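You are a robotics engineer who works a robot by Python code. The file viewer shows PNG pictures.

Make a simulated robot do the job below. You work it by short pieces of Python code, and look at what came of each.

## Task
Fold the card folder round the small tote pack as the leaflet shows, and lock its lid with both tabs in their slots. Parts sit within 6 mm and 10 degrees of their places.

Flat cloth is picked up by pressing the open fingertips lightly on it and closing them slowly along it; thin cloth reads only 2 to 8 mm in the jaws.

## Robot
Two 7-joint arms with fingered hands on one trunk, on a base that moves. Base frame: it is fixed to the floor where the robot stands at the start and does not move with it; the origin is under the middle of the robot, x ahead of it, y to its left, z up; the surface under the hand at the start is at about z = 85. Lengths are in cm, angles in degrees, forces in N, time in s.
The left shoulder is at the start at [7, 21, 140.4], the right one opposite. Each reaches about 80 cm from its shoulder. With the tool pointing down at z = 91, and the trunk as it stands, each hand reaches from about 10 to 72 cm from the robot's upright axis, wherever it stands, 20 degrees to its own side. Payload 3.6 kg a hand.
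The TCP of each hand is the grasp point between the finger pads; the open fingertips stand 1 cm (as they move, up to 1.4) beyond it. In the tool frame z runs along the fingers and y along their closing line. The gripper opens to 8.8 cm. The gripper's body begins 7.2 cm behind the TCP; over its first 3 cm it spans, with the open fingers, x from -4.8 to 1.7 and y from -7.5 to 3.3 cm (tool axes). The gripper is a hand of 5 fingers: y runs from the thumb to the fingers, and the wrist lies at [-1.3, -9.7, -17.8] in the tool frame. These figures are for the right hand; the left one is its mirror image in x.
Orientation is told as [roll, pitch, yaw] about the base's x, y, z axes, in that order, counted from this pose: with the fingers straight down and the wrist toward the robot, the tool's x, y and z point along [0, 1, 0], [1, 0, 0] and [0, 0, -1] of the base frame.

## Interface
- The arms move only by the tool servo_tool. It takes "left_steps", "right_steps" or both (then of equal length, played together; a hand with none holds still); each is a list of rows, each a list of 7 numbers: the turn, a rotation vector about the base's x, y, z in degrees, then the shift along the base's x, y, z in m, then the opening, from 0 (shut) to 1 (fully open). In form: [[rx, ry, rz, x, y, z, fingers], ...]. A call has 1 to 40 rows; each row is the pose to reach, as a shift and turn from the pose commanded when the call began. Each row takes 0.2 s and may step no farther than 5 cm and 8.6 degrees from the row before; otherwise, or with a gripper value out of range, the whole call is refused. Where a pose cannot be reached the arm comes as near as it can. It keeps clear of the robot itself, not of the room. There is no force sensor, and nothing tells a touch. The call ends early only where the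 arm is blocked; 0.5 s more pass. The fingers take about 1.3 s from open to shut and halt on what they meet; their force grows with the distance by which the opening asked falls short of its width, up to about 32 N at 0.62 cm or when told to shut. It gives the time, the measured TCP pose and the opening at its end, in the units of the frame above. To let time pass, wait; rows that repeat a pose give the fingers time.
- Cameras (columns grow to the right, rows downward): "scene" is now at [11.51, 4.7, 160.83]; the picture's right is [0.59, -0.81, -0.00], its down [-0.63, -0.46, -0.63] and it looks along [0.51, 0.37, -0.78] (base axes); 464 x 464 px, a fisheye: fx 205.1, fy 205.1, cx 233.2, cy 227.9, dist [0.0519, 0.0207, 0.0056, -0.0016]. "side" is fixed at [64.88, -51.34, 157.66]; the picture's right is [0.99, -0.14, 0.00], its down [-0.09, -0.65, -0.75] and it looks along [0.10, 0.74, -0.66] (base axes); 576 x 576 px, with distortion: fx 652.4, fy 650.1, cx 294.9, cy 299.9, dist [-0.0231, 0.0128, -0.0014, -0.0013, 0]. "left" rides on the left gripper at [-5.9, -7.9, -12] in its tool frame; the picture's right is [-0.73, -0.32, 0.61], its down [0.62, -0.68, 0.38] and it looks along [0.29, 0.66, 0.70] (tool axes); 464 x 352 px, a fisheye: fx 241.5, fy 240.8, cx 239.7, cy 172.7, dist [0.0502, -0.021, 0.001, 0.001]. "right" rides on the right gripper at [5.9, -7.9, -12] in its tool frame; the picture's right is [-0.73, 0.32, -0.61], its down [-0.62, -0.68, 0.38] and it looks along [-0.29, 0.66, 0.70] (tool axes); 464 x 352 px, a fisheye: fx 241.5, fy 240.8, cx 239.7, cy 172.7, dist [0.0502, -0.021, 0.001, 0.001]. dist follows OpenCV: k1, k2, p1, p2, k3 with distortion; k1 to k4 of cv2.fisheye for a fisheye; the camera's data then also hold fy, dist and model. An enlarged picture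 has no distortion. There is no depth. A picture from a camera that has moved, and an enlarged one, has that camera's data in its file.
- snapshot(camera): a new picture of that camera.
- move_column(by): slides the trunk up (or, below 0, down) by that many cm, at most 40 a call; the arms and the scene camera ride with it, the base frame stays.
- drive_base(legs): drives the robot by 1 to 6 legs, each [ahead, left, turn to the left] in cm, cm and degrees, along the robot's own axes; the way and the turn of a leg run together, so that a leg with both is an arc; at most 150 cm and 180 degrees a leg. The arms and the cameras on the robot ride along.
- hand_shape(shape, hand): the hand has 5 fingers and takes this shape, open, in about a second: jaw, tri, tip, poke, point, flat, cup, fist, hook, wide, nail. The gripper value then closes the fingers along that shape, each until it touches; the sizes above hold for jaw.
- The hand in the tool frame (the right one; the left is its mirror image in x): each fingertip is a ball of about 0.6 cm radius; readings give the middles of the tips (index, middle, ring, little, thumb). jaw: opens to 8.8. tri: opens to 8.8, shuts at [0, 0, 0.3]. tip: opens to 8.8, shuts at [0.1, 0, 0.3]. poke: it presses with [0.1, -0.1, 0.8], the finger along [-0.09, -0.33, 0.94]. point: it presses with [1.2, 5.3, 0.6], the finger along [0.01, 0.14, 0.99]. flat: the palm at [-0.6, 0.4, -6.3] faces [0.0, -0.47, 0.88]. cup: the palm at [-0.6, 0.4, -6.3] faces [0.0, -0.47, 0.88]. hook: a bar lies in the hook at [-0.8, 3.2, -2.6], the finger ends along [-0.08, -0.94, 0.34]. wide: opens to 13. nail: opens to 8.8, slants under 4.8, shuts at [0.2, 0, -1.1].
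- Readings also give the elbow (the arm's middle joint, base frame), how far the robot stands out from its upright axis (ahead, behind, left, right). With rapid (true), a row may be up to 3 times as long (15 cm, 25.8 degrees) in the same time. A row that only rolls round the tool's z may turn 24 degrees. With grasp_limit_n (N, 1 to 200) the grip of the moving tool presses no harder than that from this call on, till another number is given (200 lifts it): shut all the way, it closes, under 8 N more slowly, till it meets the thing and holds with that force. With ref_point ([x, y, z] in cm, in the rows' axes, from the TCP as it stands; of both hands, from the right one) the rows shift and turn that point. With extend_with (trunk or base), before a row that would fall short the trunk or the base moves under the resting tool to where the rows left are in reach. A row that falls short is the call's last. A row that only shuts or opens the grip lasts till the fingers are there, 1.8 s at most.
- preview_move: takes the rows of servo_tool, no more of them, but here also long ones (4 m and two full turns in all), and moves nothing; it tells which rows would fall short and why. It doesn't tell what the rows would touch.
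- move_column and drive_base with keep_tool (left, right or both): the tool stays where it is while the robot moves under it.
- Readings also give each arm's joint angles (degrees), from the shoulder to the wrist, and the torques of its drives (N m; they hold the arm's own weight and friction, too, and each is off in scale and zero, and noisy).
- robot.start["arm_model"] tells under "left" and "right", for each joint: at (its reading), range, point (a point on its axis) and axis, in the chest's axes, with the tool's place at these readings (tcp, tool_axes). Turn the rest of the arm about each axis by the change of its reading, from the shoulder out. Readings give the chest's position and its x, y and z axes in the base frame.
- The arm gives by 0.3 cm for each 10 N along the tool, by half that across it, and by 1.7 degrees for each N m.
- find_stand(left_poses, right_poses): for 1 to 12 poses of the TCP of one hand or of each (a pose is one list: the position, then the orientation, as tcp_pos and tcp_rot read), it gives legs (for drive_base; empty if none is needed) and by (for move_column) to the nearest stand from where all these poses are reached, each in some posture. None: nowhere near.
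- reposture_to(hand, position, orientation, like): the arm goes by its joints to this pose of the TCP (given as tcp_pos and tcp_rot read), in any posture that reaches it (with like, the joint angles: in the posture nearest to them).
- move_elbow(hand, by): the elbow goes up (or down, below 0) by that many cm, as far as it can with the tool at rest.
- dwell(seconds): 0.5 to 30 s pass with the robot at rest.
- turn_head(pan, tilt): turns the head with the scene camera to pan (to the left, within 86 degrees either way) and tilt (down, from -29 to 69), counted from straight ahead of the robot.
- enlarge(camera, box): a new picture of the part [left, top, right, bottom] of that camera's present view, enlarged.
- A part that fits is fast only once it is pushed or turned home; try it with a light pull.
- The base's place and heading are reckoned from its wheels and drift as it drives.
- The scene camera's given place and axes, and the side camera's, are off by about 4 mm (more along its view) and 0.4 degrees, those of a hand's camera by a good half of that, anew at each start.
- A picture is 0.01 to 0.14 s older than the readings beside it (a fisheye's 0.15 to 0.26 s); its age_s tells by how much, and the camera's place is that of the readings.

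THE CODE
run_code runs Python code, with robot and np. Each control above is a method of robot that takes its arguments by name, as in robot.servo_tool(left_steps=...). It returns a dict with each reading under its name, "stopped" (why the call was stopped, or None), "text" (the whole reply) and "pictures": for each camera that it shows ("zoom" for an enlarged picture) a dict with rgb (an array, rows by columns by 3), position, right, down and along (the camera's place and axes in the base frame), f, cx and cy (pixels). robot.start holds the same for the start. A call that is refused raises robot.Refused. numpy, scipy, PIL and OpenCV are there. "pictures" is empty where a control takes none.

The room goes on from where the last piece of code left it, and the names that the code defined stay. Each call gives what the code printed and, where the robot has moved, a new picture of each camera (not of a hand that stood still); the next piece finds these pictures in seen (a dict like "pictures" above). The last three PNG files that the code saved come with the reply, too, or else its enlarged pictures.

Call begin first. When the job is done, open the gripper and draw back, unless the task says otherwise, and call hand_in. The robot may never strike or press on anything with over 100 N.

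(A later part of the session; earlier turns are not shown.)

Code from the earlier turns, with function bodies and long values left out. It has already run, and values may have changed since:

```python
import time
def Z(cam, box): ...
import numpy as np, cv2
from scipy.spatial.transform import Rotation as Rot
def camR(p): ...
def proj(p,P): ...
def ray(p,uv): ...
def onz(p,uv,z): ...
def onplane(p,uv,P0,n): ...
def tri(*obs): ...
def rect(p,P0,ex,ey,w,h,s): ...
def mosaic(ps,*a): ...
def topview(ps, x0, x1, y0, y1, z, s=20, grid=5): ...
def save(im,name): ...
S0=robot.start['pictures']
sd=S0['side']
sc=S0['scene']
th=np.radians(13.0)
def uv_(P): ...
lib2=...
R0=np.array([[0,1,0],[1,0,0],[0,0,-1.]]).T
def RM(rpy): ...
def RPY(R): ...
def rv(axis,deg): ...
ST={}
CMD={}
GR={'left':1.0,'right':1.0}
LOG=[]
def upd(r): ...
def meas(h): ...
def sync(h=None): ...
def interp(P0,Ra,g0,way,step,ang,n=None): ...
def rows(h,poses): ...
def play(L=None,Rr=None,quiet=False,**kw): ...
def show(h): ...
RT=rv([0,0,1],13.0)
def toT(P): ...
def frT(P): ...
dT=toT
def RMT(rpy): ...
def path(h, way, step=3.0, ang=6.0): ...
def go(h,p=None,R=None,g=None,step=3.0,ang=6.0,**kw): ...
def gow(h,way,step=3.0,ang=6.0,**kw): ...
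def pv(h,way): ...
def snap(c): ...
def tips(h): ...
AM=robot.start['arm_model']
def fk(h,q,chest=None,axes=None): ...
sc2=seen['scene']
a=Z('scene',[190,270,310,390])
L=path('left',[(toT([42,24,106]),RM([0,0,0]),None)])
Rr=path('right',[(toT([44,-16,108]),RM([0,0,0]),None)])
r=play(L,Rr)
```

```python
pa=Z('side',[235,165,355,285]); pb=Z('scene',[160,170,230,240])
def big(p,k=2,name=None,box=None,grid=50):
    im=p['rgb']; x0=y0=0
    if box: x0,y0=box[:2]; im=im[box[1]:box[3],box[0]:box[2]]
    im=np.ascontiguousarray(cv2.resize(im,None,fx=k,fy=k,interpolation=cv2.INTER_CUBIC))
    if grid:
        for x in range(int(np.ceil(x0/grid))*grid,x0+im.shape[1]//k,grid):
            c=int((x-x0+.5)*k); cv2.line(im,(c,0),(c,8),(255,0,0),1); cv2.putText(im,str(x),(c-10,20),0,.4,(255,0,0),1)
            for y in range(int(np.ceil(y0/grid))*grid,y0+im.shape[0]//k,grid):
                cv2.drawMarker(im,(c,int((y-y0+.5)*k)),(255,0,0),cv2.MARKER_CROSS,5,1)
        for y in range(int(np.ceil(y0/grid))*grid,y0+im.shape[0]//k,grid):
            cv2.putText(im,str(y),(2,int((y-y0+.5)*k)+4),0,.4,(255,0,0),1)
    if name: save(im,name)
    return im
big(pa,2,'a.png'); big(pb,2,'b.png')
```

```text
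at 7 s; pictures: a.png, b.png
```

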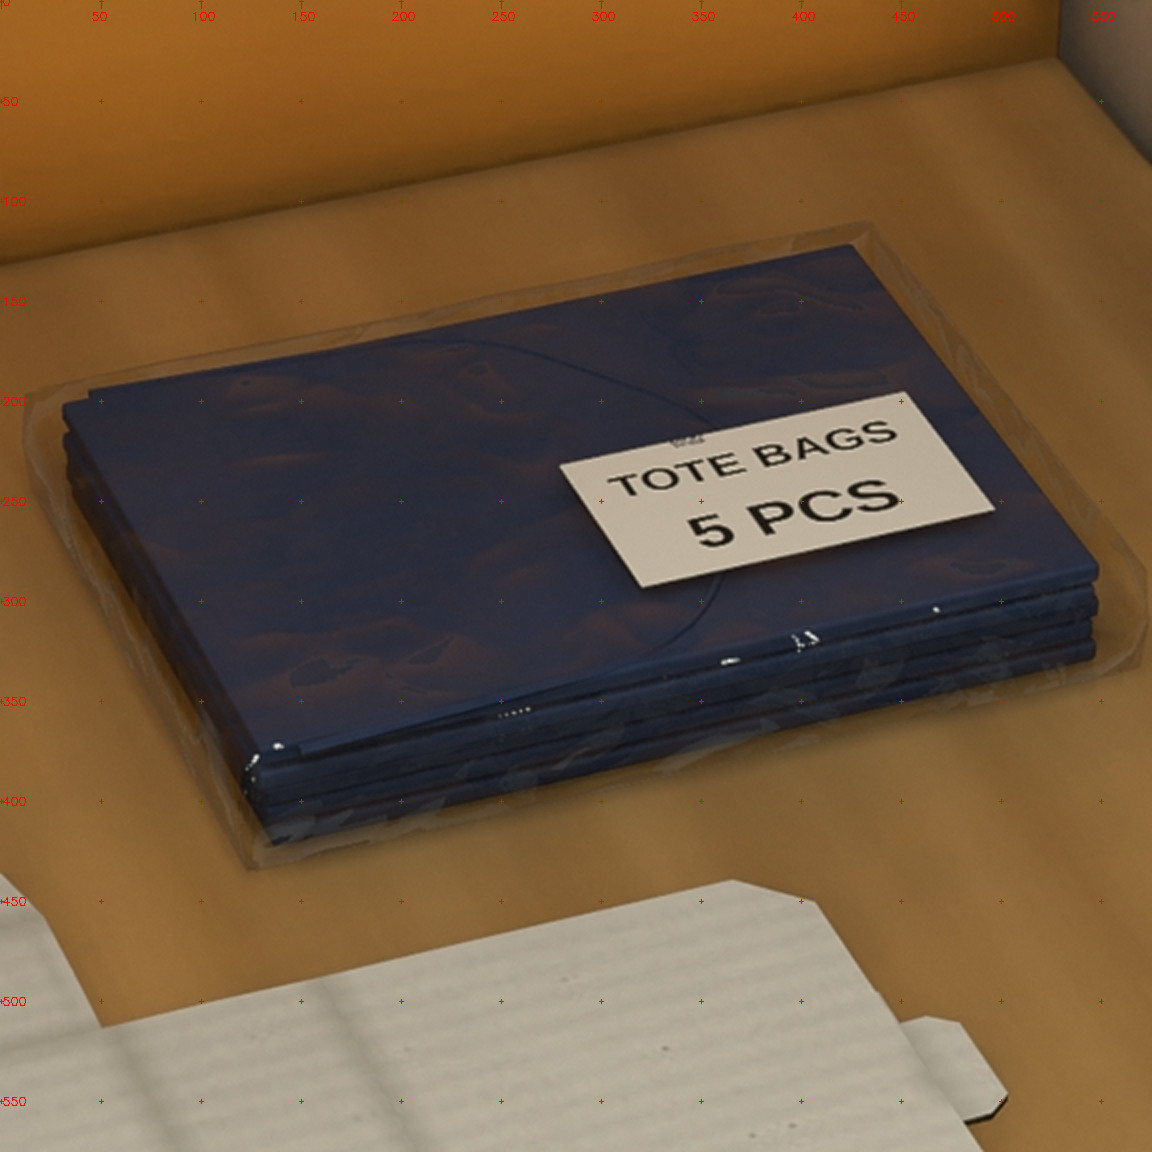

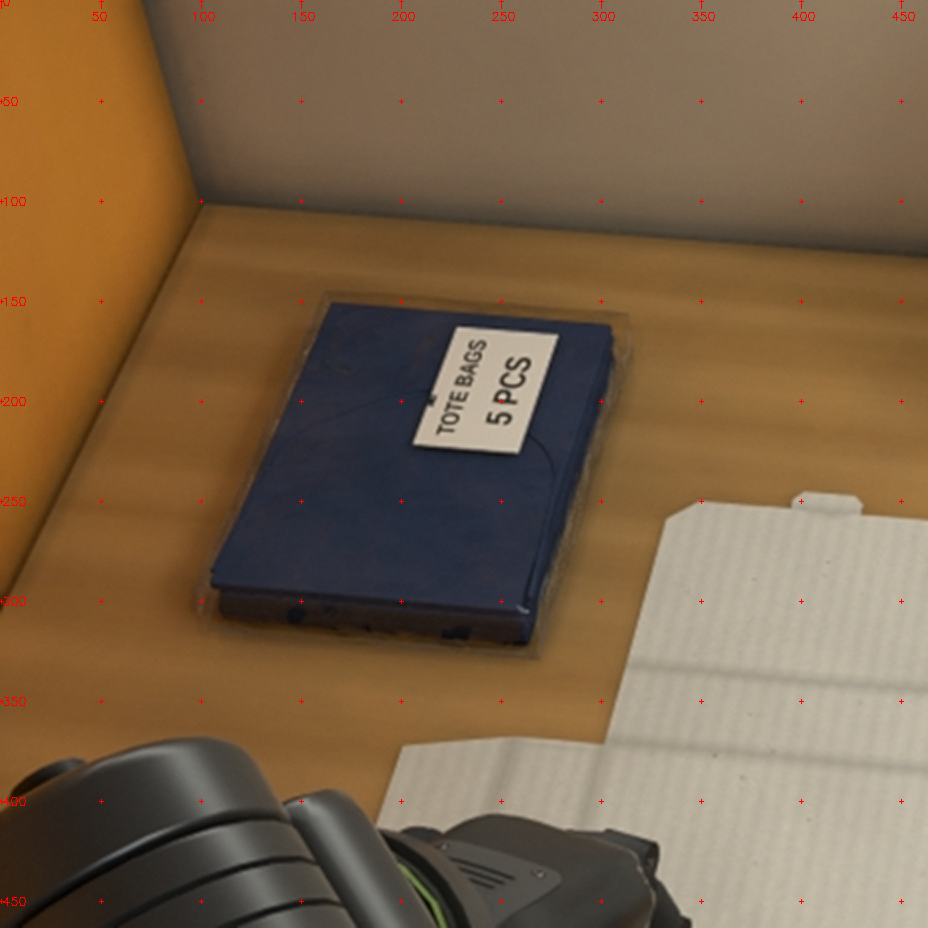

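```python
def T2(a,b,name=''):
    P,e=tri((pa,np.array(a)/2-.5),(pb,np.array(b)/2-.5)); print(name,np.round(toT(P),2),e); return toT(P)
T2((64,404),(211,574),'NL top');T2((853,244),(331,303),'FL top');T2((1098,568),(611,325),'FR top');T2((258,757),(534,604),'NR top');T2((273,845),(530,645),'NR bot')
T2((560,466),(412,444),'lab');T2((904,392),(457,327),'lab');T2((995,510),(559,334),'lab');T2((641,587),(519,453),'lab')
T2((732,880),(667,519),'lid c');T2((816,902),(700,502),'lid c');T2((102,1028),(606,744),'inner corner');T2((1058,57),(200,202),'table corner')
T2((961,1022),(806,492),'tab');T2((1007,1094),(856,495),'tab')
tsd=[Z('side',[x,y,x+100,y+100]) for x in (85,175,265) for y in (235,315)]
def topT(ps,u0,u1,v0,v1,z,s=20,grid=5):
    im=np.ascontiguousarray(mosaic(ps,frT([u1,v1,z]),frT([0,-1,0]),frT([-1,0,0]),v1-v0,u1-u0,s))
    if grid:
        for x in np.arange(np.ceil(u0/grid)*grid,u1,grid):
            r=int((u1-x)*s); cv2.putText(im,'%g'%x,(2,r+4),0,.4,(255,0,0),1)
            for y in np.arange(np.ceil(v0/grid)*grid,v1,grid):
                c=int((v1-y)*s); cv2.drawMarker(im,(c,r),(255,0,0),cv2.MARKER_CROSS,5,1)
        for y in np.arange(np.ceil(v0/grid)*grid,v1,grid):
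            c=int((v1-y)*s); cv2.putText(im,'%g'%y,(c-8,12),0,.4,(255,0,0),1)
    return im
save(topT([seen['side']]+tsd,46,92,-8,34,85.4,s=30),'top.png')
```

```text
NL top [79.99 38.39 87.9 ] [0.15, 0.15]
FL top [97.28 38.53 87.57] [0.29, 0.29]
FR top [97.15 25.87 87.64] [0.24, 0.24]
NR top [79.62 25.13 88.27] [0.18, 0.18]
NR bot [79.99 25.77 85.56] [0.28, 0.28]
lab [88.38 32.43 87.99] [0.27, 0.27]
lab [95.8  32.37 88.04] [0.26, 0.26]
lab [95.8  27.83 88.08] [0.24, 0.24]
lab [88.31 27.84 88.07] [0.28, 0.28]
lid c [87.77 21.73 85.48] [0.27, 0.27]
lid c [89.   20.56 85.44] [0.29, 0.29]
inner corner [75.25 21.65 85.55] [0.29, 0.29]
table corner [106.47  48.04  85.06] [0.2, 0.2]
tab [90.06 16.19 85.52] [0.29, 0.29]
tab [90.06 14.04 85.53] [0.24, 0.24]
at 7 s; pictures: top.png
```

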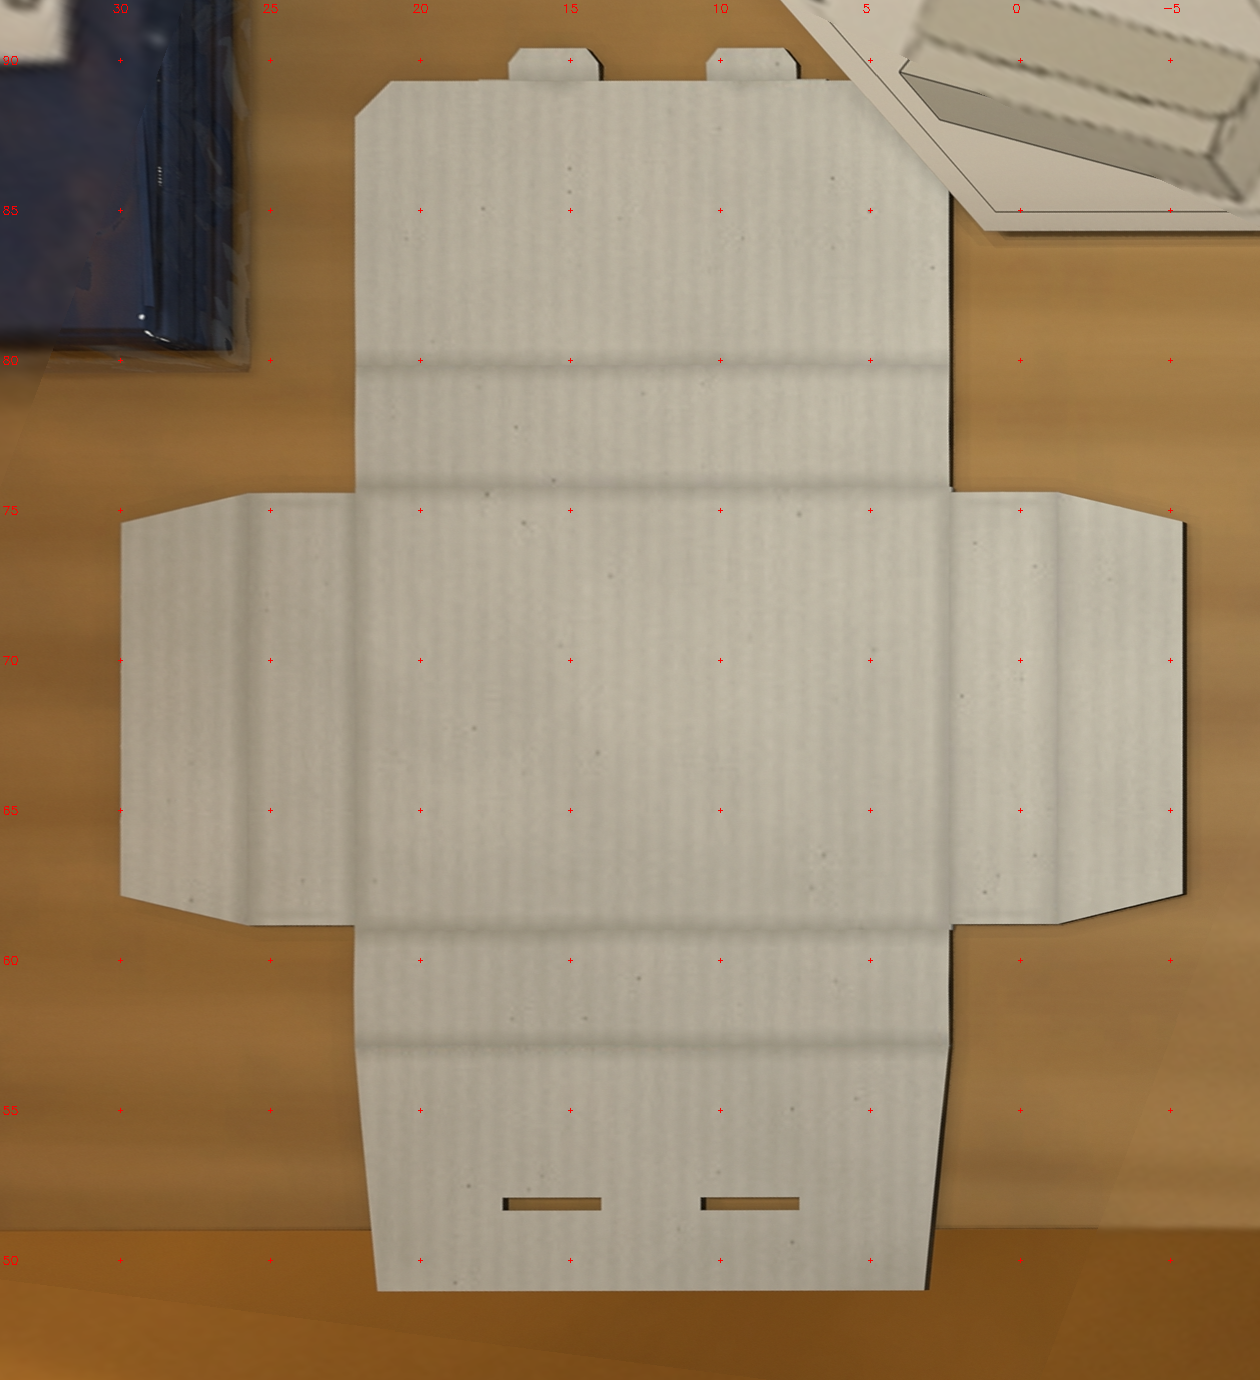

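```python
L=path('left',[(toT([45,20,108]),RM([0,-40,0]),None)]); Rr=path('right',[(toT([46,-16,108]),RM([0,-30,0]),None)])
r=play(L,Rr)
r=upd(robot.move_elbow(hand='left',by=-6)); print(r['stopped']); show('left'); print(ST['stands out'])
r=upd(robot.move_elbow(hand='right',by=-12)); print(r['stopped']); show('right'); print(ST['stands out'])
```

```text
left T [ 48.16   9.37 107.99] err [-0.18  0.   -0.01] 0.1deg gap 8.81 elbowT [  7.1  33.5 113.7] q [-21.2, 27.0, -15.6, 128.2, -34.5, -35.4, 53.8]
right T [ 41.14 -25.99 108.03] err [-0.08 -0.05  0.03] 0.0deg gap 8.76 elbowT [ 14.5 -48.4 130.2] q [62.5, 53.2, -110.7, 129.1, -21.4, -79.6, 107.2]
None
left T [ 48.2    9.34 107.96] err [-0.15 -0.03 -0.04] 0.2deg gap 8.81 elbowT [  4.1  28.3 111.7] q [-23.7, 15.0, -7.9, 128.5, -21.5, -29.7, 32.0]
[51.1, 26.7, 34.5, 51.0]
None
right T [ 41.1  -25.96 108.08] err [-0.12 -0.02  0.08] 0.1deg gap 8.76 elbowT [  2.6 -43.6 118.3] q [8.7, 46.4, -48.7, 129.5, -25.3, -64.8, 71.9]
[51.1, 26.7, 34.5, 49.2]
at 12 s; pictures: scene, right, left, side
```

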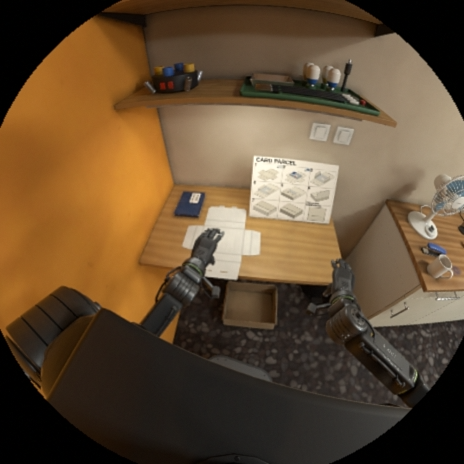

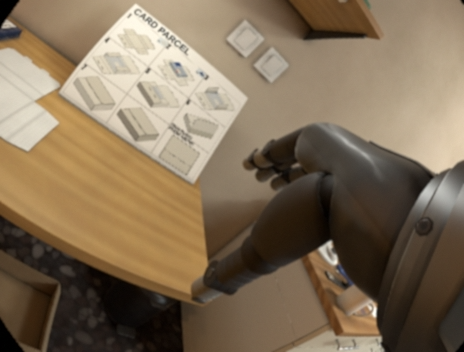

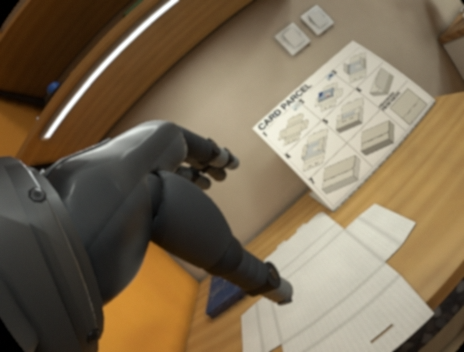

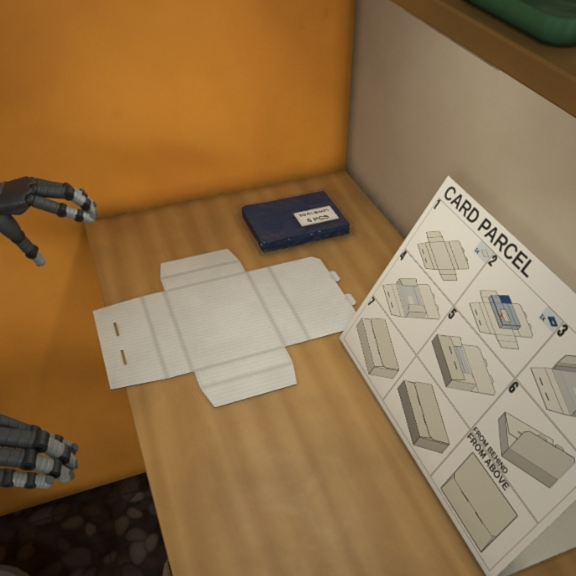

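```python
lib3 = r'''
def _rot(a,t):
    c,s=np.cos(t),np.sin(t); x,y,z=a; K=np.array([[0,-z,y],[z,0,-x],[-y,x,0]]); return np.eye(3)+s*K+(1-c)*K@K
_A={h:(np.array(AM[h]['point']),np.array([np.array(a)/np.linalg.norm(a) for a in AM[h]['axis']]),np.array(AM[h]['at']),np.array(AM[h]['tcp']),np.array(AM[h]['tool_axes']).T,np.array(AM[h]['range'])) for h in('left','right')}
def fkc(h,q):
    pt,ax,at,tcp,ta,rg=_A[h]; R=np.eye(3); t=np.zeros(3); P=[];X=[]
    for i in range(7):
        P.append(R@pt[i]+t); X.append(R@ax[i]); Ri=_rot(ax[i],np.radians(q[i]-at[i])); t=t+R@(pt[i]-Ri@pt[i]); R=R@Ri
    return R@tcp+t,R@ta,np.array(P),np.array(X)
def ikc(h,P,R,q0,margin=3,it=60):
    rg=_A[h][5]; q=np.array(q0,float)
    for k in range(it):
        p,r,Ps,Xs=fkc(h,q); e=np.r_[P-p,20*Rot.from_matrix(R@r.T).as_rotvec()]
        if np.linalg.norm(e)<0.03: break
        J=np.vstack([np.cross(Xs,p-Ps).T,20*Xs.T]); free=np.ones(7,bool)
        for _ in range(3):
            Jf=J*free; dq=np.degrees(Jf.T@np.linalg.solve(Jf@Jf.T+1.0*np.eye(6),e))
            bad=((q<=rg[:,0]+margin+1e-6)&(dq<0))|((q>=rg[:,1]-margin-1e-6)&(dq>0))
            if not bad.any(): break
            free&=~bad
        dq*=min(1,20/max(1e-9,np.abs(dq).max())); q=np.clip(q+dq,rg[:,0]+margin,rg[:,1]-margin)
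    return q,np.linalg.norm(e),Ps
def stand(u,v,head,dz=0): # chest pose in the table frame
    return np.array([u,v,140.4+dz]),rv([0,0,1],head)
def cur_stand(): return toT(ST['chest position']),RT.T@np.array(ST['chest axes']).T
rng=np.random.default_rng(0)
def iks(h,pT,RTm,st,n=14):
    c,A=st; P=A.T@(np.array(pT,float)-c); R=A.T@RTm; rg=_A[h][5]; out=[];best=1e9
    for i in range(n):
        q0=[rng.uniform(-20,80),rng.uniform(0,70),rng.uniform(-100,60),rng.uniform(30,120),rng.uniform(-90,90),rng.uniform(-70,40),rng.uniform(-120,120)]
        q,e,Ps=ikc(h,P,R,q0); best=min(best,e)
        if e<0.1: out.append((q,c+A@Ps[3],c+A@Ps[5]))
    return out,best
def rep(h,pT,rpy,st,n=14):
    R=RM(rpy) if np.ndim(rpy)==1 else rpy
    o,b=iks(h,pT,R,st,n)
    if not o: print(h,np.round(pT,1),np.round(RPY(R)),'NO',round(b,1)); return
    o.sort(key=lambda s:s[1][1]); 
    print(h,np.round(pT,1),np.round(RPY(R)),len(o),'elbow',np.round(o[0][1]),np.round(o[-1][1]),'q',np.round(o[0][0]),np.round(o[-1][0]))
    return o
'''
open('lib3.py','w').write(lib3); exec(lib3)
t=time.time()
for st in (stand(13,0,10,-15),stand(12,2,20,-20),stand(13,3,25,-20)):
    print(st[0],RPY(st[1]@R0).round())
    rep('left',[88,32,88.5],[0,-30,0],st); rep('left',[99,32,87],[0,-50,0],st)
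    rep('left',[68,23,86.5],[0,0,0],st); rep('right',[68,1.5,86.5],[0,0,0],st)
    rep('left',[68,23,86.5],[0,0,-45],st); rep('left',[68,30,86.5],[0,0,-80],st); rep('left',[68,-5,86.5],[0,0,-80],st);rep('right',[68,28,86.5],[0,0,80],st)
    rep('left',[79,32,86.5],[0,0,20],st); rep('right',[88,25,86.5],[0,-20,30],st); rep('right',[88,12,86.5],[0,-20,10],st)
print(time.time()-t)
```

```text
[ 13.    0.  125.4] [ 0.  0. 10.]
left [88.  32.  88.5] [  0. -30.   0.] NO 1.7
left [99 32 87] [  0. -50.   0.] NO 12.3
left [68.  23.  86.5] [0. 0. 0.] 13 elbow [ 31.  14. 100.] [ 35.  41. 111.] q [ 22. -20.  14.  87. -10. -70. -23.] [ 55.  36. -78.  87.  33. -54.  53.]
right [68.   1.5 86.5] [0. 0. 0.] 13 elbow [ 48. -27. 109.] [31. -7. 98.] q [ 53.  27. -80.  93.  21. -76.  81.] [ 13. -20.  -5.  93. -28. -72.  14.]
left [68.  23.  86.5] [  0.   0. -45.] 13 elbow [ 33.  31. 101.] [ 38.  41. 118.] q [ 32.  13. -17.  73.  45. -74. -44.] [  75.   36. -105.   73.  103.  -28.  -28.]
left [68.  30.  86.5] [  0.   0. -80.] 14 elbow [ 46.  28. 119.] [ 41.  37. 115.] q [ 83.  -2. 144.  37.  80.  75.  51.] [ 70.  27. -93.  37. -51.  66.  85.]
left [68.  -5.  86.5] [  0.   0. -80.] 12 elbow [ 40.  14. 108.] [ 45.  20. 115.] q [ 46. -20. -22.  39.  37. -72. -66.] [  70.   -7. -101.   39.  -63.   45.  121.]
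right [68.  28.  86.5] [ 0.  0. 80.] NO 1.6
left [79.  32.  86.5] [ 0.  0. 20.] 12 elbow [ 42.  20. 110.] [ 41.  33. 112.] q [ 54. -15.  44.  41. -40. -47.  -5.] [ 62.  17. -69.  41.  38. -47.  44.]
right [88.  25.  86.5] [  0. -20.  30.] NO 8.0
right [88.  12.  86.5] [ -0. -20.  10.] NO 3.3
[ 12.    2.  120.4] [ 0.  0. 20.]
left [88.  32.  88.5] [  0. -30.   0.] NO 4.0
left [99 32 87] [  0. -50.   0.] NO 16.1
left [68.  23.  86.5] [0. 0. 0.] 13 elbow [30. 20. 97.] [ 35.  41. 109.] q [ 29. -20.  -5.  79.  -9. -74. -11.] [ 67.  20. -86.  79.  42. -56.  51.]
right [68.   1.5 86.5] [0. 0. 0.] 8 elbow [ 52. -28. 110.] [ 55. -26. 118.] q [ 63.  47. -87. 108.  30. -78.  90.] [  86.   44. -116.  108. -143.   68.  -75.]
left [68.  23.  86.5] [  0.   0. -45.] 11 elbow [ 33.  31. 100.] [ 35.  41. 110.] q [ 43.   0. -23.  64.  42. -77. -43.] [ 70.  19. -86.  64. -90.  45. 153.]
left [68.  30.  86.5] [  0.   0. -80.] NO 0.5
left [68.  -5.  86.5] [  0.   0. -80.] NO 2.6
right [68.  28.  86.5] [ 0.  0. 80.] 13 elbow [ 53.  -7. 110.] [ 43.   2. 102.] q [ 69.   7. -84.  52.  84. -45. -21.] [ 45. -20.  -0.  52.  13. -74. -49.]
left [79.  32.  86.5] [ 0.  0. 20.] NO 0.7
right [88.  25.  86.5] [  0. -20.  30.] NO 2.6
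right [88.  12.  86.5] [ -0. -20.  10.] 13 elbow [ 53. -12. 107.] [ 45.   1. 103.] q [ 62.  16. -72.  48.  11. -42.  68.] [ 50. -20.  34.  48. -39. -31.   2.]
[ 13.    3.  120.4] [ 0.  0. 25.]
left [88.  32.  88.5] [  0. -30.   0.] NO 4.6
left [99 32 87] [  0. -50.   0.] NO 15.3
left [68.  23.  86.5] [0. 0. 0.] 13 elbow [30. 22. 97.] [ 34.  40. 109.] q [ 30. -20. -14.  76.  -6. -73.  -6.] [ 67.  13. -86.  76.  41. -56.  48.]
right [68.   1.5 86.5] [0. 0. 0.] 4 elbow [ 54. -28. 112.] [ 54. -28. 112.] q [ 63.  56. -89. 115.  29. -78.  95.] [ 65.  56. -91. 115.  30. -77.  96.]
left [68.  23.  86.5] [  0.   0. -45.] 14 elbow [ 33.  30. 100.] [ 35.  40. 112.] q [ 44.  -7. -23.  61.  38. -77. -45.] [ 73.  12. -93.  61. -84.  43. 151.]
left [68.  30.  86.5] [  0.   0. -80.] NO 1.0
left [68.  -5.  86.5] [  0.   0. -80.] NO 4.6
right [68.  28.  86.5] [ 0.  0. 80.] 13 elbow [ 56.  -8. 110.] [46. -0. 99.] q [ 68.  19. -83.  67.  77. -45. -10.] [ 39.  -7. -13.  67.  26. -78. -39.]
left [79.  32.  86.5] [ 0.  0. 20.] NO 1.5
right [88.  25.  86.5] [  0. -20.  30.] 14 elbow [ 54.  -1. 108.] [ 50.   3. 107.] q [ 65.   5. -70.  26.  30. -23.  40.] [ 58. -11.  20.  26. -16. -25.  -8.]
right [88.  12.  86.5] [ -0. -20.  10.] 14 elbow [ 58. -14. 112.] [ 44.   4. 100.] q [  73.   30. -101.   63. -161.   45.  -89.] [ 43. -19.  35.  63. -30. -37.  -7.]
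7.199951648712158
at 12 s; pictures: none, as the robot has not moved
```

```python
z1=Z('scene',[190,275,300,385]); big(z1,2,'a.png')
big(S0['left'],6,'b.png',box=[340,95,464,235],grid=20)
```

```text
at 12 s; pictures: a.png, b.png
```

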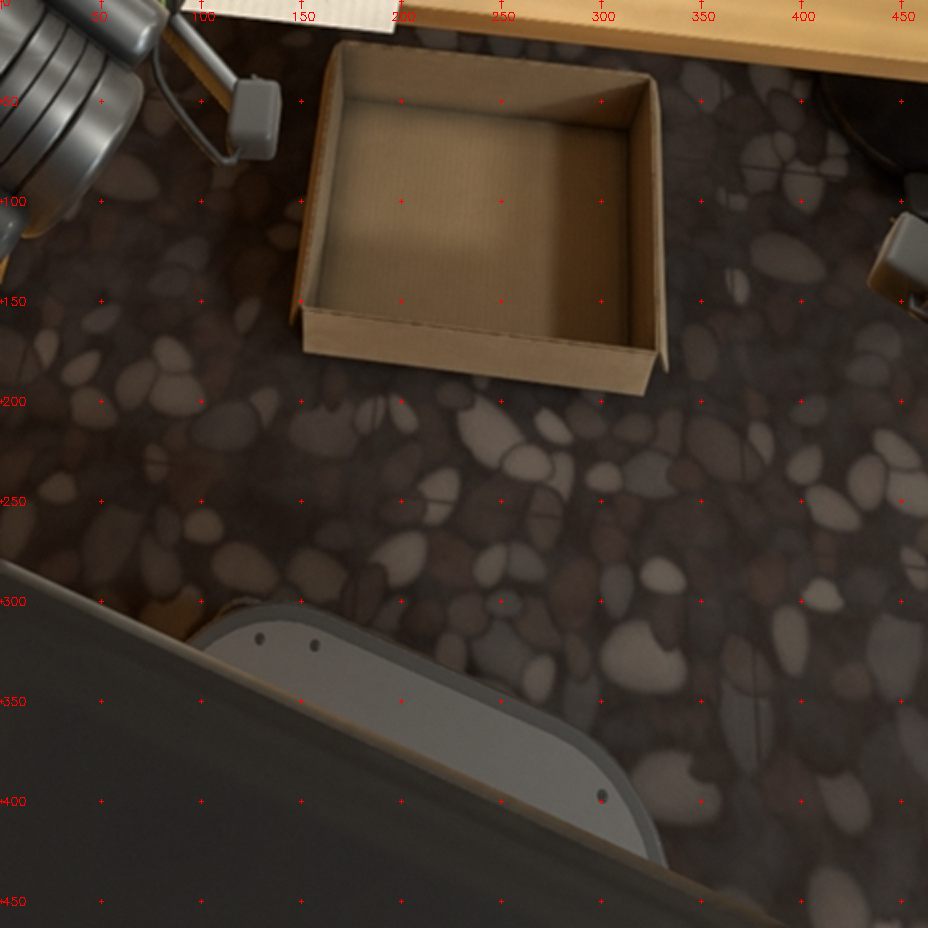

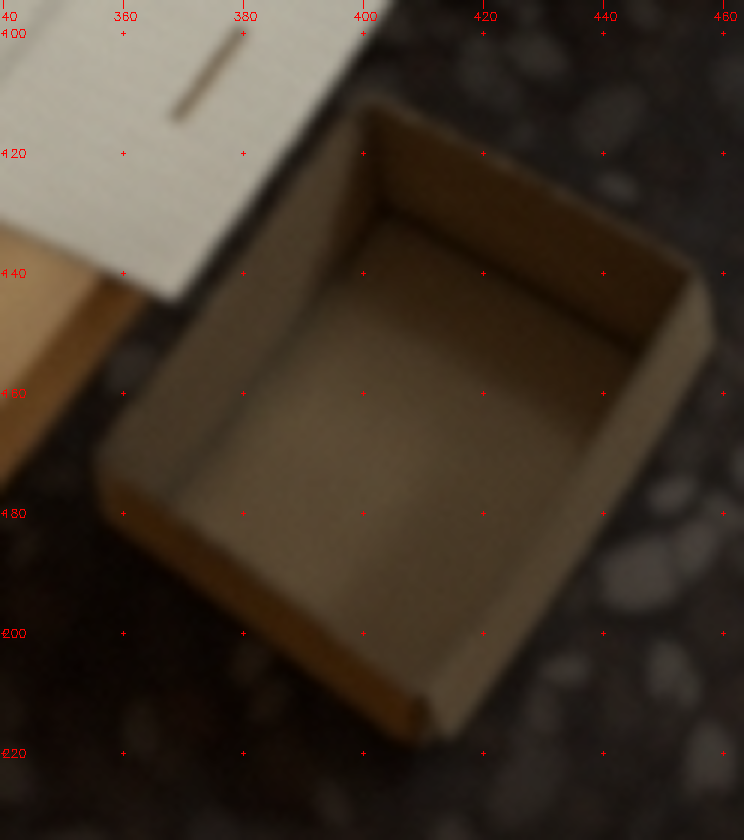

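```python
for a,b in (((152,175.5),(414,217)),((321,197),(458.5,152)),((151,153),(410,210)),((328,175),(455,140))):
    P,e=tri((z1,a),(S0['left'],b)); print(np.round(toT(P),1),e)
for z in (10,20,30): print([np.round(onz(z1,np.array(q)/2,z),1)[:2].tolist() for q in ((195,638),(240,598),(300,602),(450,665),(590,735),(640,795),(668,865))])
```

```text
[47.6 10.8  8.7] [0.2, 0.2]
[ 47.4 -24.9   9.3] [0.01, 0.01]
[49.7 11.2 17. ] [0.02, 0.02]
[ 50.3 -25.3  16.1] [0.18, 0.18]
[[16.9, 21.6], [21.2, 18.9], [22.9, 13.4], [23.2, -1.6], [22.6, -15.0], [20.1, -20.2], [16.3, -23.4]]
[[16.6, 20.3], [20.7, 17.8], [22.2, 12.6], [22.4, -1.3], [21.9, -13.8], [19.6, -18.7], [16.1, -21.7]]
[[16.3, 19.1], [20.1, 16.7], [21.5, 11.9], [21.7, -1.0], [21.3, -12.7], [19.0, -17.1], [15.8, -20.0]]
at 12 s; pictures: none, as the robot has not moved
```

```python
r=upd(robot.drive_base(legs=[[0,0,13],[17,0,0],[0,0,12]])); print(r['text']); sync()
r=upd(robot.turn_head(pan=2,tilt=52))
```

```text
time_s: 15.9
left_tcp_pos: [49.06, 40.65, 107.94]
left_tcp_rot: [0.1, -40.0, 24.7]
left_finger_gap: 8.81
left_shape: jaw
left_fingertips: [[-0.44, 4.9, 0.19], [0.86, 5.03, 0.25], [2.26, 5.03, 0.02], [3.52, 4.81, -1.62], [-0.01, -5.03, 0.12]]
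left_joint angles: [-23.6, 15.0, -7.9, 128.4, -21.6, -29.7, 32.1]
left_joint torques: [1.16, 1.45, 0.83, 4.97, -0.26, 0.97, 0.02]
left_elbow: [2.27, 28.96, 111.87]
right_tcp_pos: [65.03, 8.3, 108.15]
right_tcp_rot: [0.1, -30.1, 24.6]
right_finger_gap: 8.76
right_shape: jaw
right_fingertips: [[0.57, 4.91, 0.19], [-0.84, 4.96, 0.36], [-2.32, 4.99, 0.02], [-3.63, 4.81, -1.6], [0.02, -4.99, 0.12]]
right_joint angles: [8.7, 46.5, -48.8, 129.4, -25.5, -64.7, 72.1]
right_joint torques: [5.56, 4.72, 3.71, 3.82, -0.56, 0.11, -0.02]
right_elbow: [45.41, -29.17, 118.32]
trunk travel left (down, up): [-94.0, 0.0]
robot x, y, heading: [16.27, 3.97, 24.8]
stands out: [51.2, 26.7, 34.5, 49.3]
chest position: [16.73, 3.85, 140.41]
chest axes: [[0.9084, 0.4181, -0.0015], [-0.4181, 0.9084, 0.0001], [0.0014, 0.0005, 1.0]]
head pan, tilt: [19.9, 50.1]
at 17 s; pictures: scene, right, left, side
```

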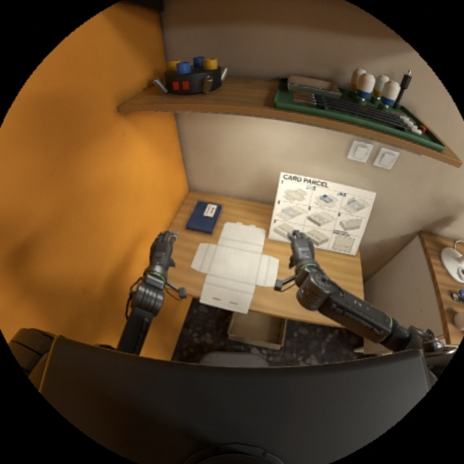

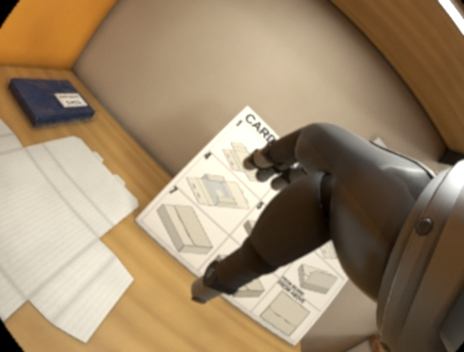

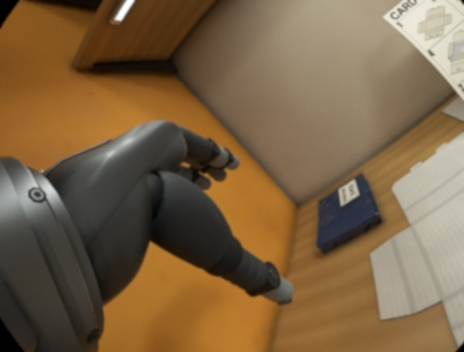

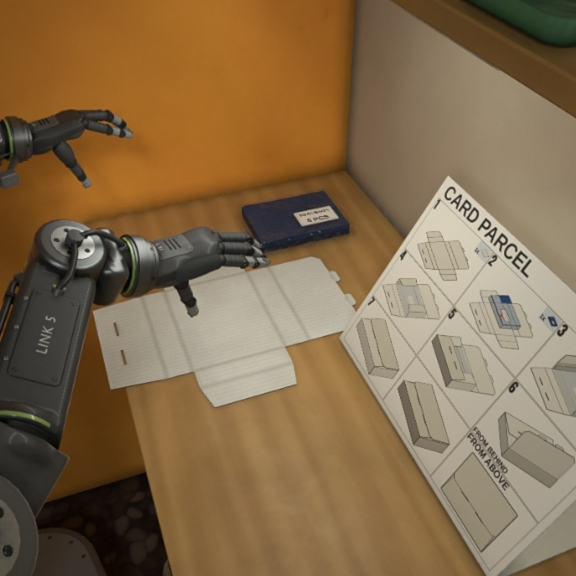

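```python
r=upd(robot.move_column(by=-6)); sync(); 
L=path('left',[([66,24,102],RMT([0,-25,0]),None)]); Rr=path('right',[([66,-6,102],RMT([0,-25,10]),None)])
r=play(L,Rr); print(ST['stands out'])
r=upd(robot.move_column(by=-6,keep_tool='both')); show('left'); show('right'); print(ST['chest position'],r['stopped'])
```

```text
left T [ 65.91  23.95 102.01] err [-0.09 -0.05  0.01] 0.1deg gap 8.82 elbowT [ 22.4  33.4 106.1] q [4.8, 22.1, -22.1, 117.0, 2.1, -52.6, 23.1]
right T [ 65.81  -5.95 101.94] err [-0.19  0.05 -0.06] 0.1deg gap 8.76 elbowT [ 38.8 -36.9 111.8] q [12.1, 43.8, -48.4, 128.7, -18.2, -69.9, 67.7]
[58.5, 26.7, 38.4, 48.2]
left T [ 65.94  23.9  102.05] err [-0.06 -0.1   0.05] 0.2deg gap 8.82 elbowT [ 25.   34.2 100.7] q [10.3, 23.1, -21.3, 123.9, 6.2, -63.8, 22.8]
right T [ 65.85  -5.99 101.99] err [-0.15  0.01 -0.01] 0.2deg gap 8.76 elbowT [ 41. -37. 107.] q [17.9, 44.9, -45.9, 136.4, -9.6, -78.8, 63.0]
[16.82, 3.76, 128.56] None
at 21 s; pictures: scene, right, left, side
```

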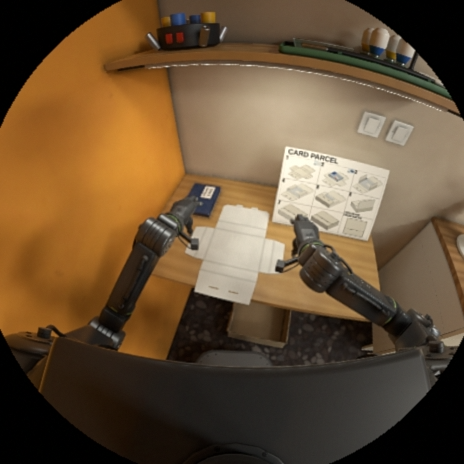

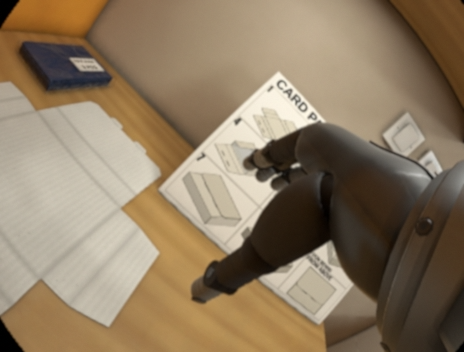

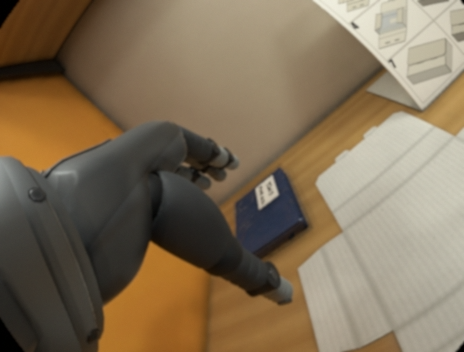

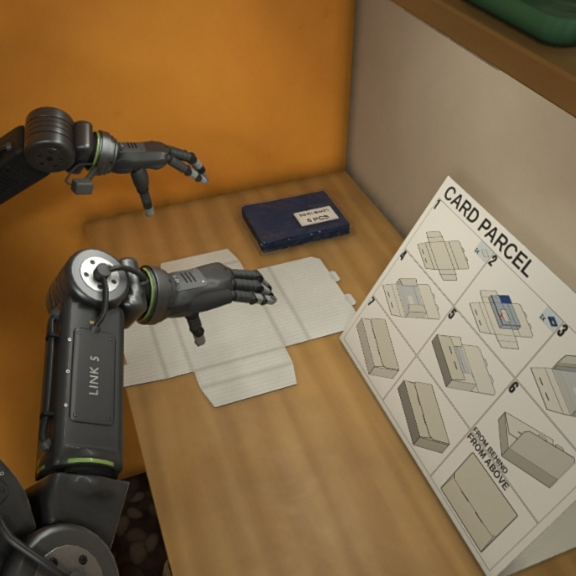

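```python
def zoomT(cam,PT,half,base=None):
    p=base or snap(cam); c=proj(p,frT(PT)); H,W=p['rgb'].shape[:2]
    x=int(np.clip(c[0]-half,0,W-2*half)); y=int(np.clip(c[1]-half,0,H-2*half))
    return Z(cam,[x,y,x+2*half,y+2*half])
def shape(h,s):
    r=upd(robot.hand_shape(shape=s,hand=h)); GR[h]=1.0; return r
def grip(h,g,n=1,**kw):
    P,R=CMD[h]; q=[(P,R,g)]*n
    return play(q,None,quiet=True,**kw) if h=='left' else play(None,q,quiet=True,**kw)
go('right',[68,-6,96],RMT([-35,0,0]))
ims=[]
for s,gs in (('jaw',[1,0]),('nail',[1,.5,0]),('poke',[1]),('point',[1]),('flat',[1]),('hook',[1])):
    shape('right',s)
    for g in gs:
        if g!=1: grip('right',g)
        z=zoomT('side',[66,-6,100],80,sd); im=z['rgb'].copy(); cv2.putText(im,'%s %g'%(s,g),(5,20),0,.7,(255,0,0),2); ims.append(cv2.resize(im,(480,480)))
        print(s,g,ST['right_finger_gap'],ST['right_fingertips'])
save(np.vstack([np.hstack(ims[i:i+3]) for i in (0,3,6)]),'a.png')
```

```text
right T [66.84 -5.81 99.11] err [-1.16  0.19  3.11] 24.6deg gap 8.77 elbowT [ 30.2 -13.3  98.4] q [0.7, -8.7, -15.4, 125.8, -33.7, -81.1, 3.4]
jaw 1 8.77 [[0.57, 4.91, 0.19], [-0.84, 4.96, 0.36], [-2.32, 4.99, 0.02], [-3.63, 4.81, -1.6], [0.02, -4.99, 0.12]]
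jaw 0 0.0 [[0.44, 0.08, 0.31], [-0.93, 0.11, 0.35], [-2.35, 0.31, 0.01], [-3.57, 0.47, -1.07], [-0.12, -0.5, 0.24]]
nail 1 8.15 [[0.06, 4.78, 0.34], [-0.83, -0.26, -3.75], [-2.09, -0.65, -4.36], [-3.05, -0.7, -4.94], [0.02, -4.45, 0.31]]
nail 0.5 4.45 [[0.02, 2.8, -1.02], [-0.72, -0.36, -3.93], [-2.15, -0.61, -4.66], [-3.08, -0.69, -5.28], [0.04, -2.9, -1.25]]
nail 0 0.02 [[0.27, 0.33, -1.09], [-0.81, -0.29, -4.0], [-2.13, -0.54, -4.66], [-3.06, -0.68, -5.38], [0.23, -0.51, -1.21]]
poke 1 0.02 [[0.14, 0.26, 0.25], [-0.74, -0.32, -3.49], [-2.08, -0.55, -4.15], [-3.13, -0.68, -4.78], [0.97, 0.21, -3.2]]
point 1 0.02 [[1.11, 5.11, 0.13], [-0.78, -0.52, -4.61], [-2.13, -0.88, -4.72], [-3.18, -0.93, -5.13], [1.52, 2.78, -2.27]]
flat 1 0.02 [[0.85, 7.71, -1.6], [-0.9, 8.32, -0.97], [-2.67, 7.41, -1.26], [-4.7, 5.59, -2.29], [3.58, 4.67, -3.89]]
hook 1 3.99 [[0.73, 2.98, -1.23], [-0.92, 3.36, -0.64], [-2.39, 2.73, -1.2], [-3.94, 2.01, -2.4], [4.17, 4.24, -3.57]]
at 37 s; pictures: scene, right, side, a.png
```

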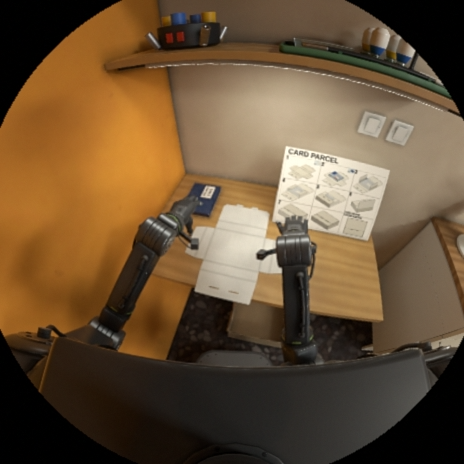

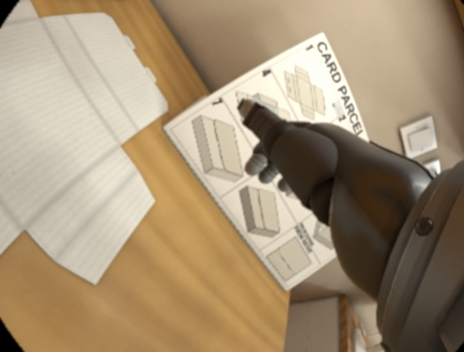

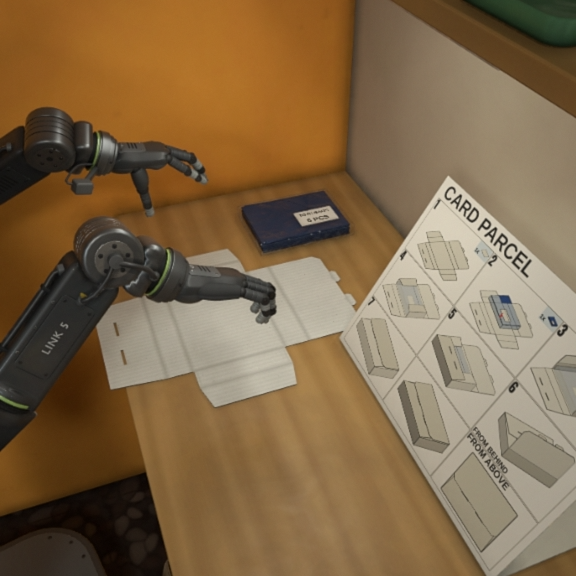

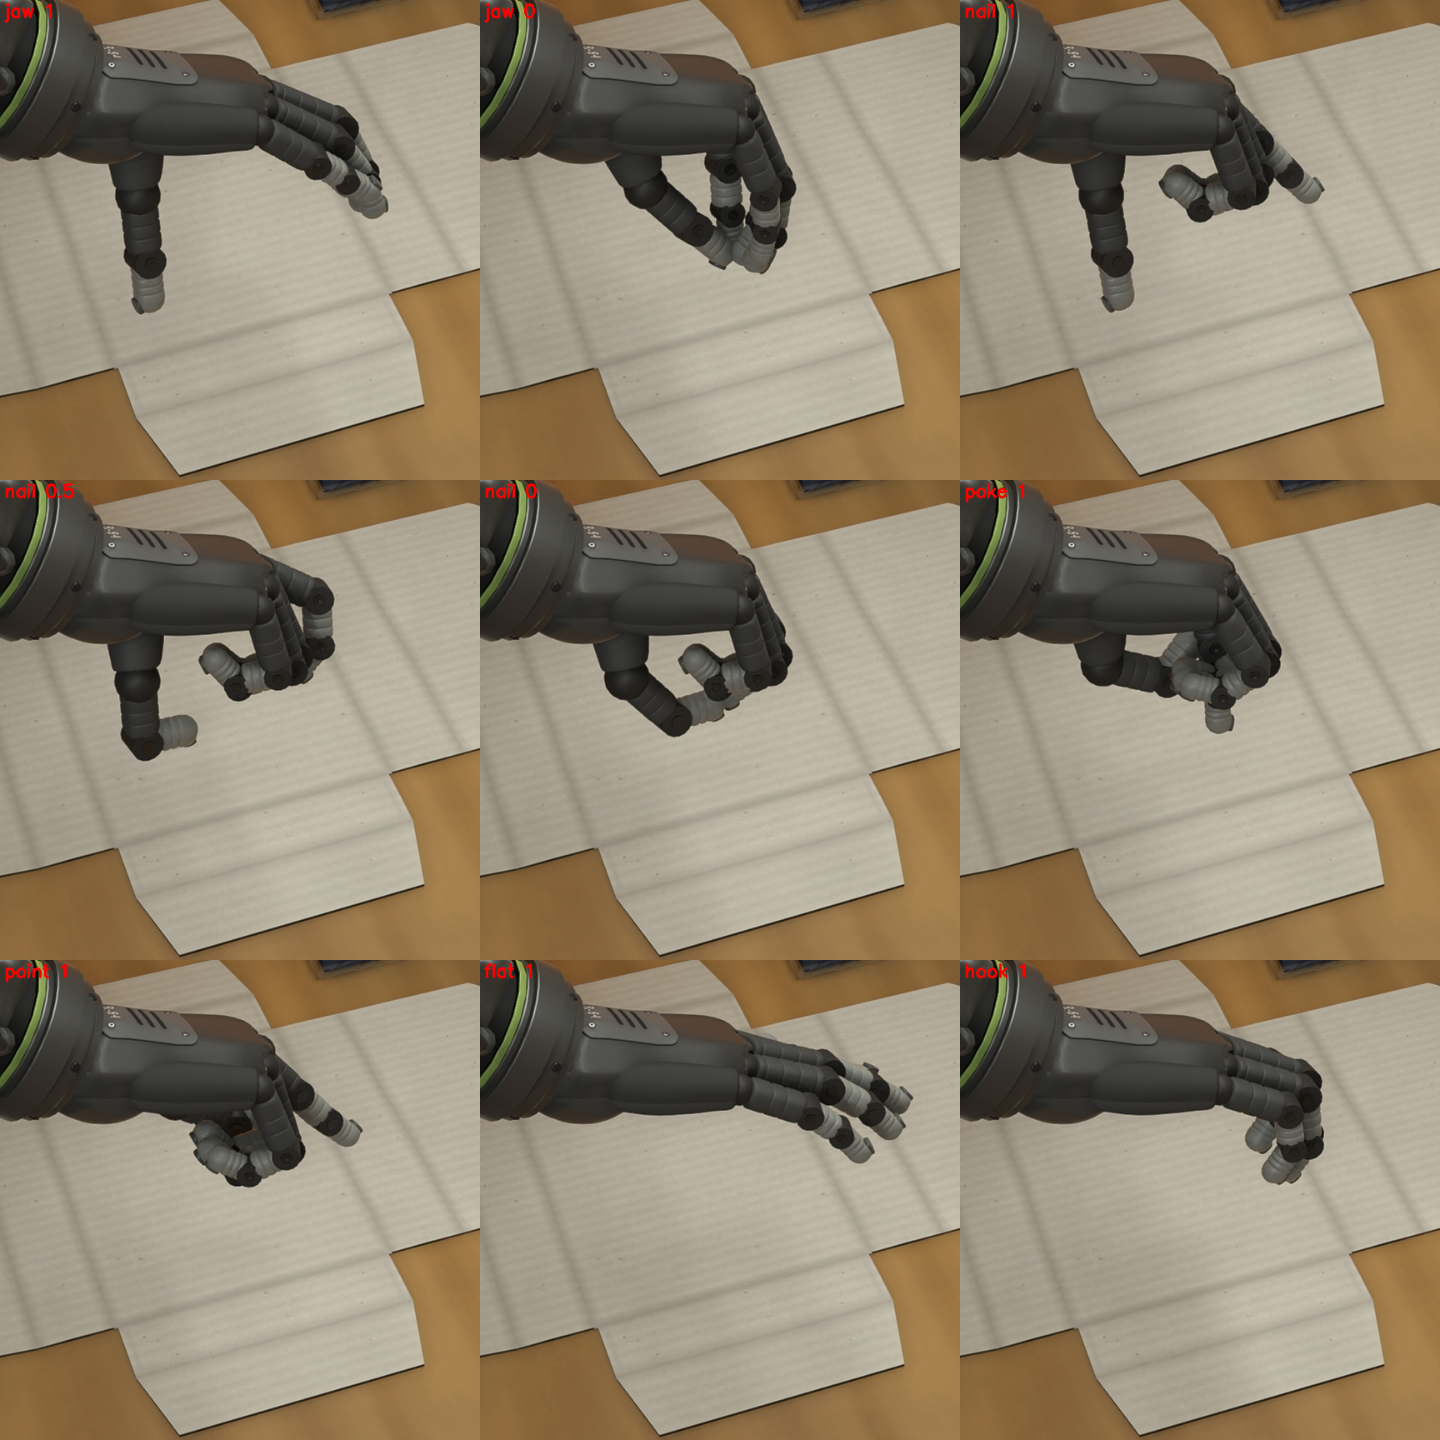

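```python
for t in LOG[-4:]: print('\n'.join(l for l in t.split('\n') if not l.startswith(('left_','right_','chest','head','robot x','trunk','stands','time')))); print('--')
print(r.keys())
show('right')
```

```text
right hand out of reach, approached as far as the arm can: row 5 (row 5: the arm would meet the robot's body; short by 1.2 cm and 7.0 degrees)
right joints allow a turn about the tool's z of: [0.0, 0.0]
--
right joints allow a turn about the tool's z of: [0.0, 0.0]
--
right joints allow a turn about the tool's z of: [0.0, 0.0]
--
right joints allow a turn about the tool's z of: [0.0, 0.0]
--
dict_keys(['stopped', 'text', 'time_s', 'left_tcp_pos', 'left_tcp_rot', 'left_finger_gap', 'left_shape', 'left_fingertips', 'left_joint angles', 'left_joint torques', 'left_elbow', 'right_tcp_pos', 'right_tcp_rot', 'right_finger_gap', 'right_shape', 'right_fingertips', 'right_joint angles', 'right_joint torques', 'right_elbow', 'trunk travel left (down, up)', 'robot x, y, heading', 'stands out', 'chest position', 'chest axes', 'head pan, tilt', 'pictures'])
right T [66.87 -5.8  99.12] err [-1.13  0.2   3.12] 24.6deg gap 3.99 elbowT [ 29.9 -13.4  98.5] q [0.7, -8.7, -15.4, 125.8, -33.7, -81.1, 3.5]
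at 37 s; pictures: none, as the robot has not moved
```

```python
lib4 = r'''
class Halt(Exception): pass
ELB=38.5
def play(L=None,Rr=None,quiet=False,chunk=None,**kw):
    n=max(len(L or []),len(Rr or []))
    if L: L=L+[L[-1]]*(n-len(L))
    if Rr: Rr=Rr+[Rr[-1]]*(n-len(Rr))
    i=0
    while i<n:
        m=min(n-i,chunk or 40)
        if L and not chunk:
            # cut the call so that the left elbow is checked every ~12 cm / 25 deg
            P0,Ra=CMD['left']; ev=toT(ST['left_elbow'])[1]; lim=(14,28) if ev<33 else (7,14)
            for k in range(1,m):
                P,R,_=L[i+k]
                if np.linalg.norm(P-P0)>lim[0] or np.degrees(Rot.from_matrix(R@Ra.T).magnitude())>lim[1]: m=k; break
        a={}
        if L: a['left_steps']=rows('left',L[i:i+m])
        if Rr: a['right_steps']=rows('right',Rr[i:i+m])
        e0=toT(ST['left_elbow'])[1]
        r=upd(robot.servo_tool(**a,**kw))
        for h,q in(('left',L),('right',Rr)):
            if q:
                P,R,g=q[i+m-1]; CMD[h]=(P.copy(),R.copy()); GR[h]=g
        LOG.append(r['text'])
        extra=[l for l in r['text'].split('\n') if l and not l.startswith(('left_','right_','chest','head','robot x','trunk travel','stands','time','left joints','right joints'))]
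        if extra: print('MSG',extra)
        if r['stopped'] or 'out of reach' in r['text']:
            for h,q in(('left',L),('right',Rr)):
                if q: show(h); sync(h)
            raise Halt(str(r['stopped']))
        e1=toT(ST['left_elbow'])[1]
        if L and e1>ELB and e1>e0+0.2: show('left'); raise Halt('elbow')
        i+=m
    if not quiet:
        for h,q in(('left',L),('right',Rr)):
            if q: show(h)
    return r
def both(wl,wr,step=3.0,ang=6.0,**kw):
    L=[];Rr=[]; sl=(*CMD['left'],GR['left']); sr=(*CMD['right'],GR['right'])
    def nx(s,w): return (s[0] if w[0] is None else frT(w[0]), s[1] if w[1] is None else w[1], s[2] if w[2] is None else w[2])
    for a,b in zip(wl,wr):
        a=nx(sl,a); b=nx(sr,b); n=max(len(interp(*sl,[a],step,ang)),len(interp(*sr,[b],step,ang)))
        L+=interp(*sl,[a],step,ang,n); Rr+=interp(*sr,[b],step,ang,n); sl,sr=a,b
    return play(L,Rr,**kw)
def column(by,**kw):
    r=upd(robot.move_column(by=by,**kw)); 
    if not kw:
        for h in CMD: CMD[h]=(CMD[h][0]+[0,0,by],CMD[h][1])
    print('chest',ST['chest position'],r['stopped']); show('left'); show('right'); return r
def elbow(h,by):
    r=upd(robot.move_elbow(hand=h,by=by)); show(h); return r
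'''
open('lib4.py','w').write(lib4); exec(lib4)
sync(); shape('right','jaw')
column(-ST['trunk travel left (down, up)'][1]*0+ST['trunk travel left (down, up)'][1]); sync()
CAL=[]
def calshot(h):
    p=snap(h); CAL.append((h,p,meas(h))); return p
for pl,rl,pr,rr in (([60,26,103],[0,-10,-10],[60,-4,103],[0,-10,20]),([64,27,94],[0,-5,-25],[64,-3,94],[0,-5,25]),([58,24,94],[0,-12,10],[58,0,94],[0,-12,0])):
    both([(pl,RMT(rl),1)],[(pr,RMT(rr),1)])
    calshot('left'); calshot('right')
save(np.vstack([np.hstack([CAL[i][1]['rgb'],CAL[i+1][1]['rgb']]) for i in (0,2,4)]),'a.png')
```

```text
chest [16.8, 4.02, 140.45] None
left T [ 65.9   23.99 113.88] err [-0.01  0.   -0.01] 0.1deg gap 8.82 elbowT [ 25.   34.3 112.9] q [10.4, 23.3, -21.3, 124.0, 6.3, -63.8, 22.9]
right T [ 66.7   -5.87 111.12] err [-0.17 -0.07  0.  ] 0.0deg gap 8.75 elbowT [ 29.9 -13.  110.2] q [0.4, -9.3, -15.0, 125.9, -33.9, -80.7, 2.9]
left T [ 60.09  26.22 103.12] err [0.09 0.22 0.12] 0.1deg gap 8.82 elbowT [ 20.4  38.9 114.7] q [3.1, 34.6, -22.7, 117.3, 23.3, -57.0, 14.0]
Traceback (most recent call last):
  File "code20", line 62, in <module>
    both([(pl,RMT(rl),1)],[(pr,RMT(rr),1)])
    ~~~~^^^^^^^^^^^^^^^^^^^^^^^^^^^^^^^^^^^
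Halt: elbow
at 44 s; pictures: scene, right, left, side
```

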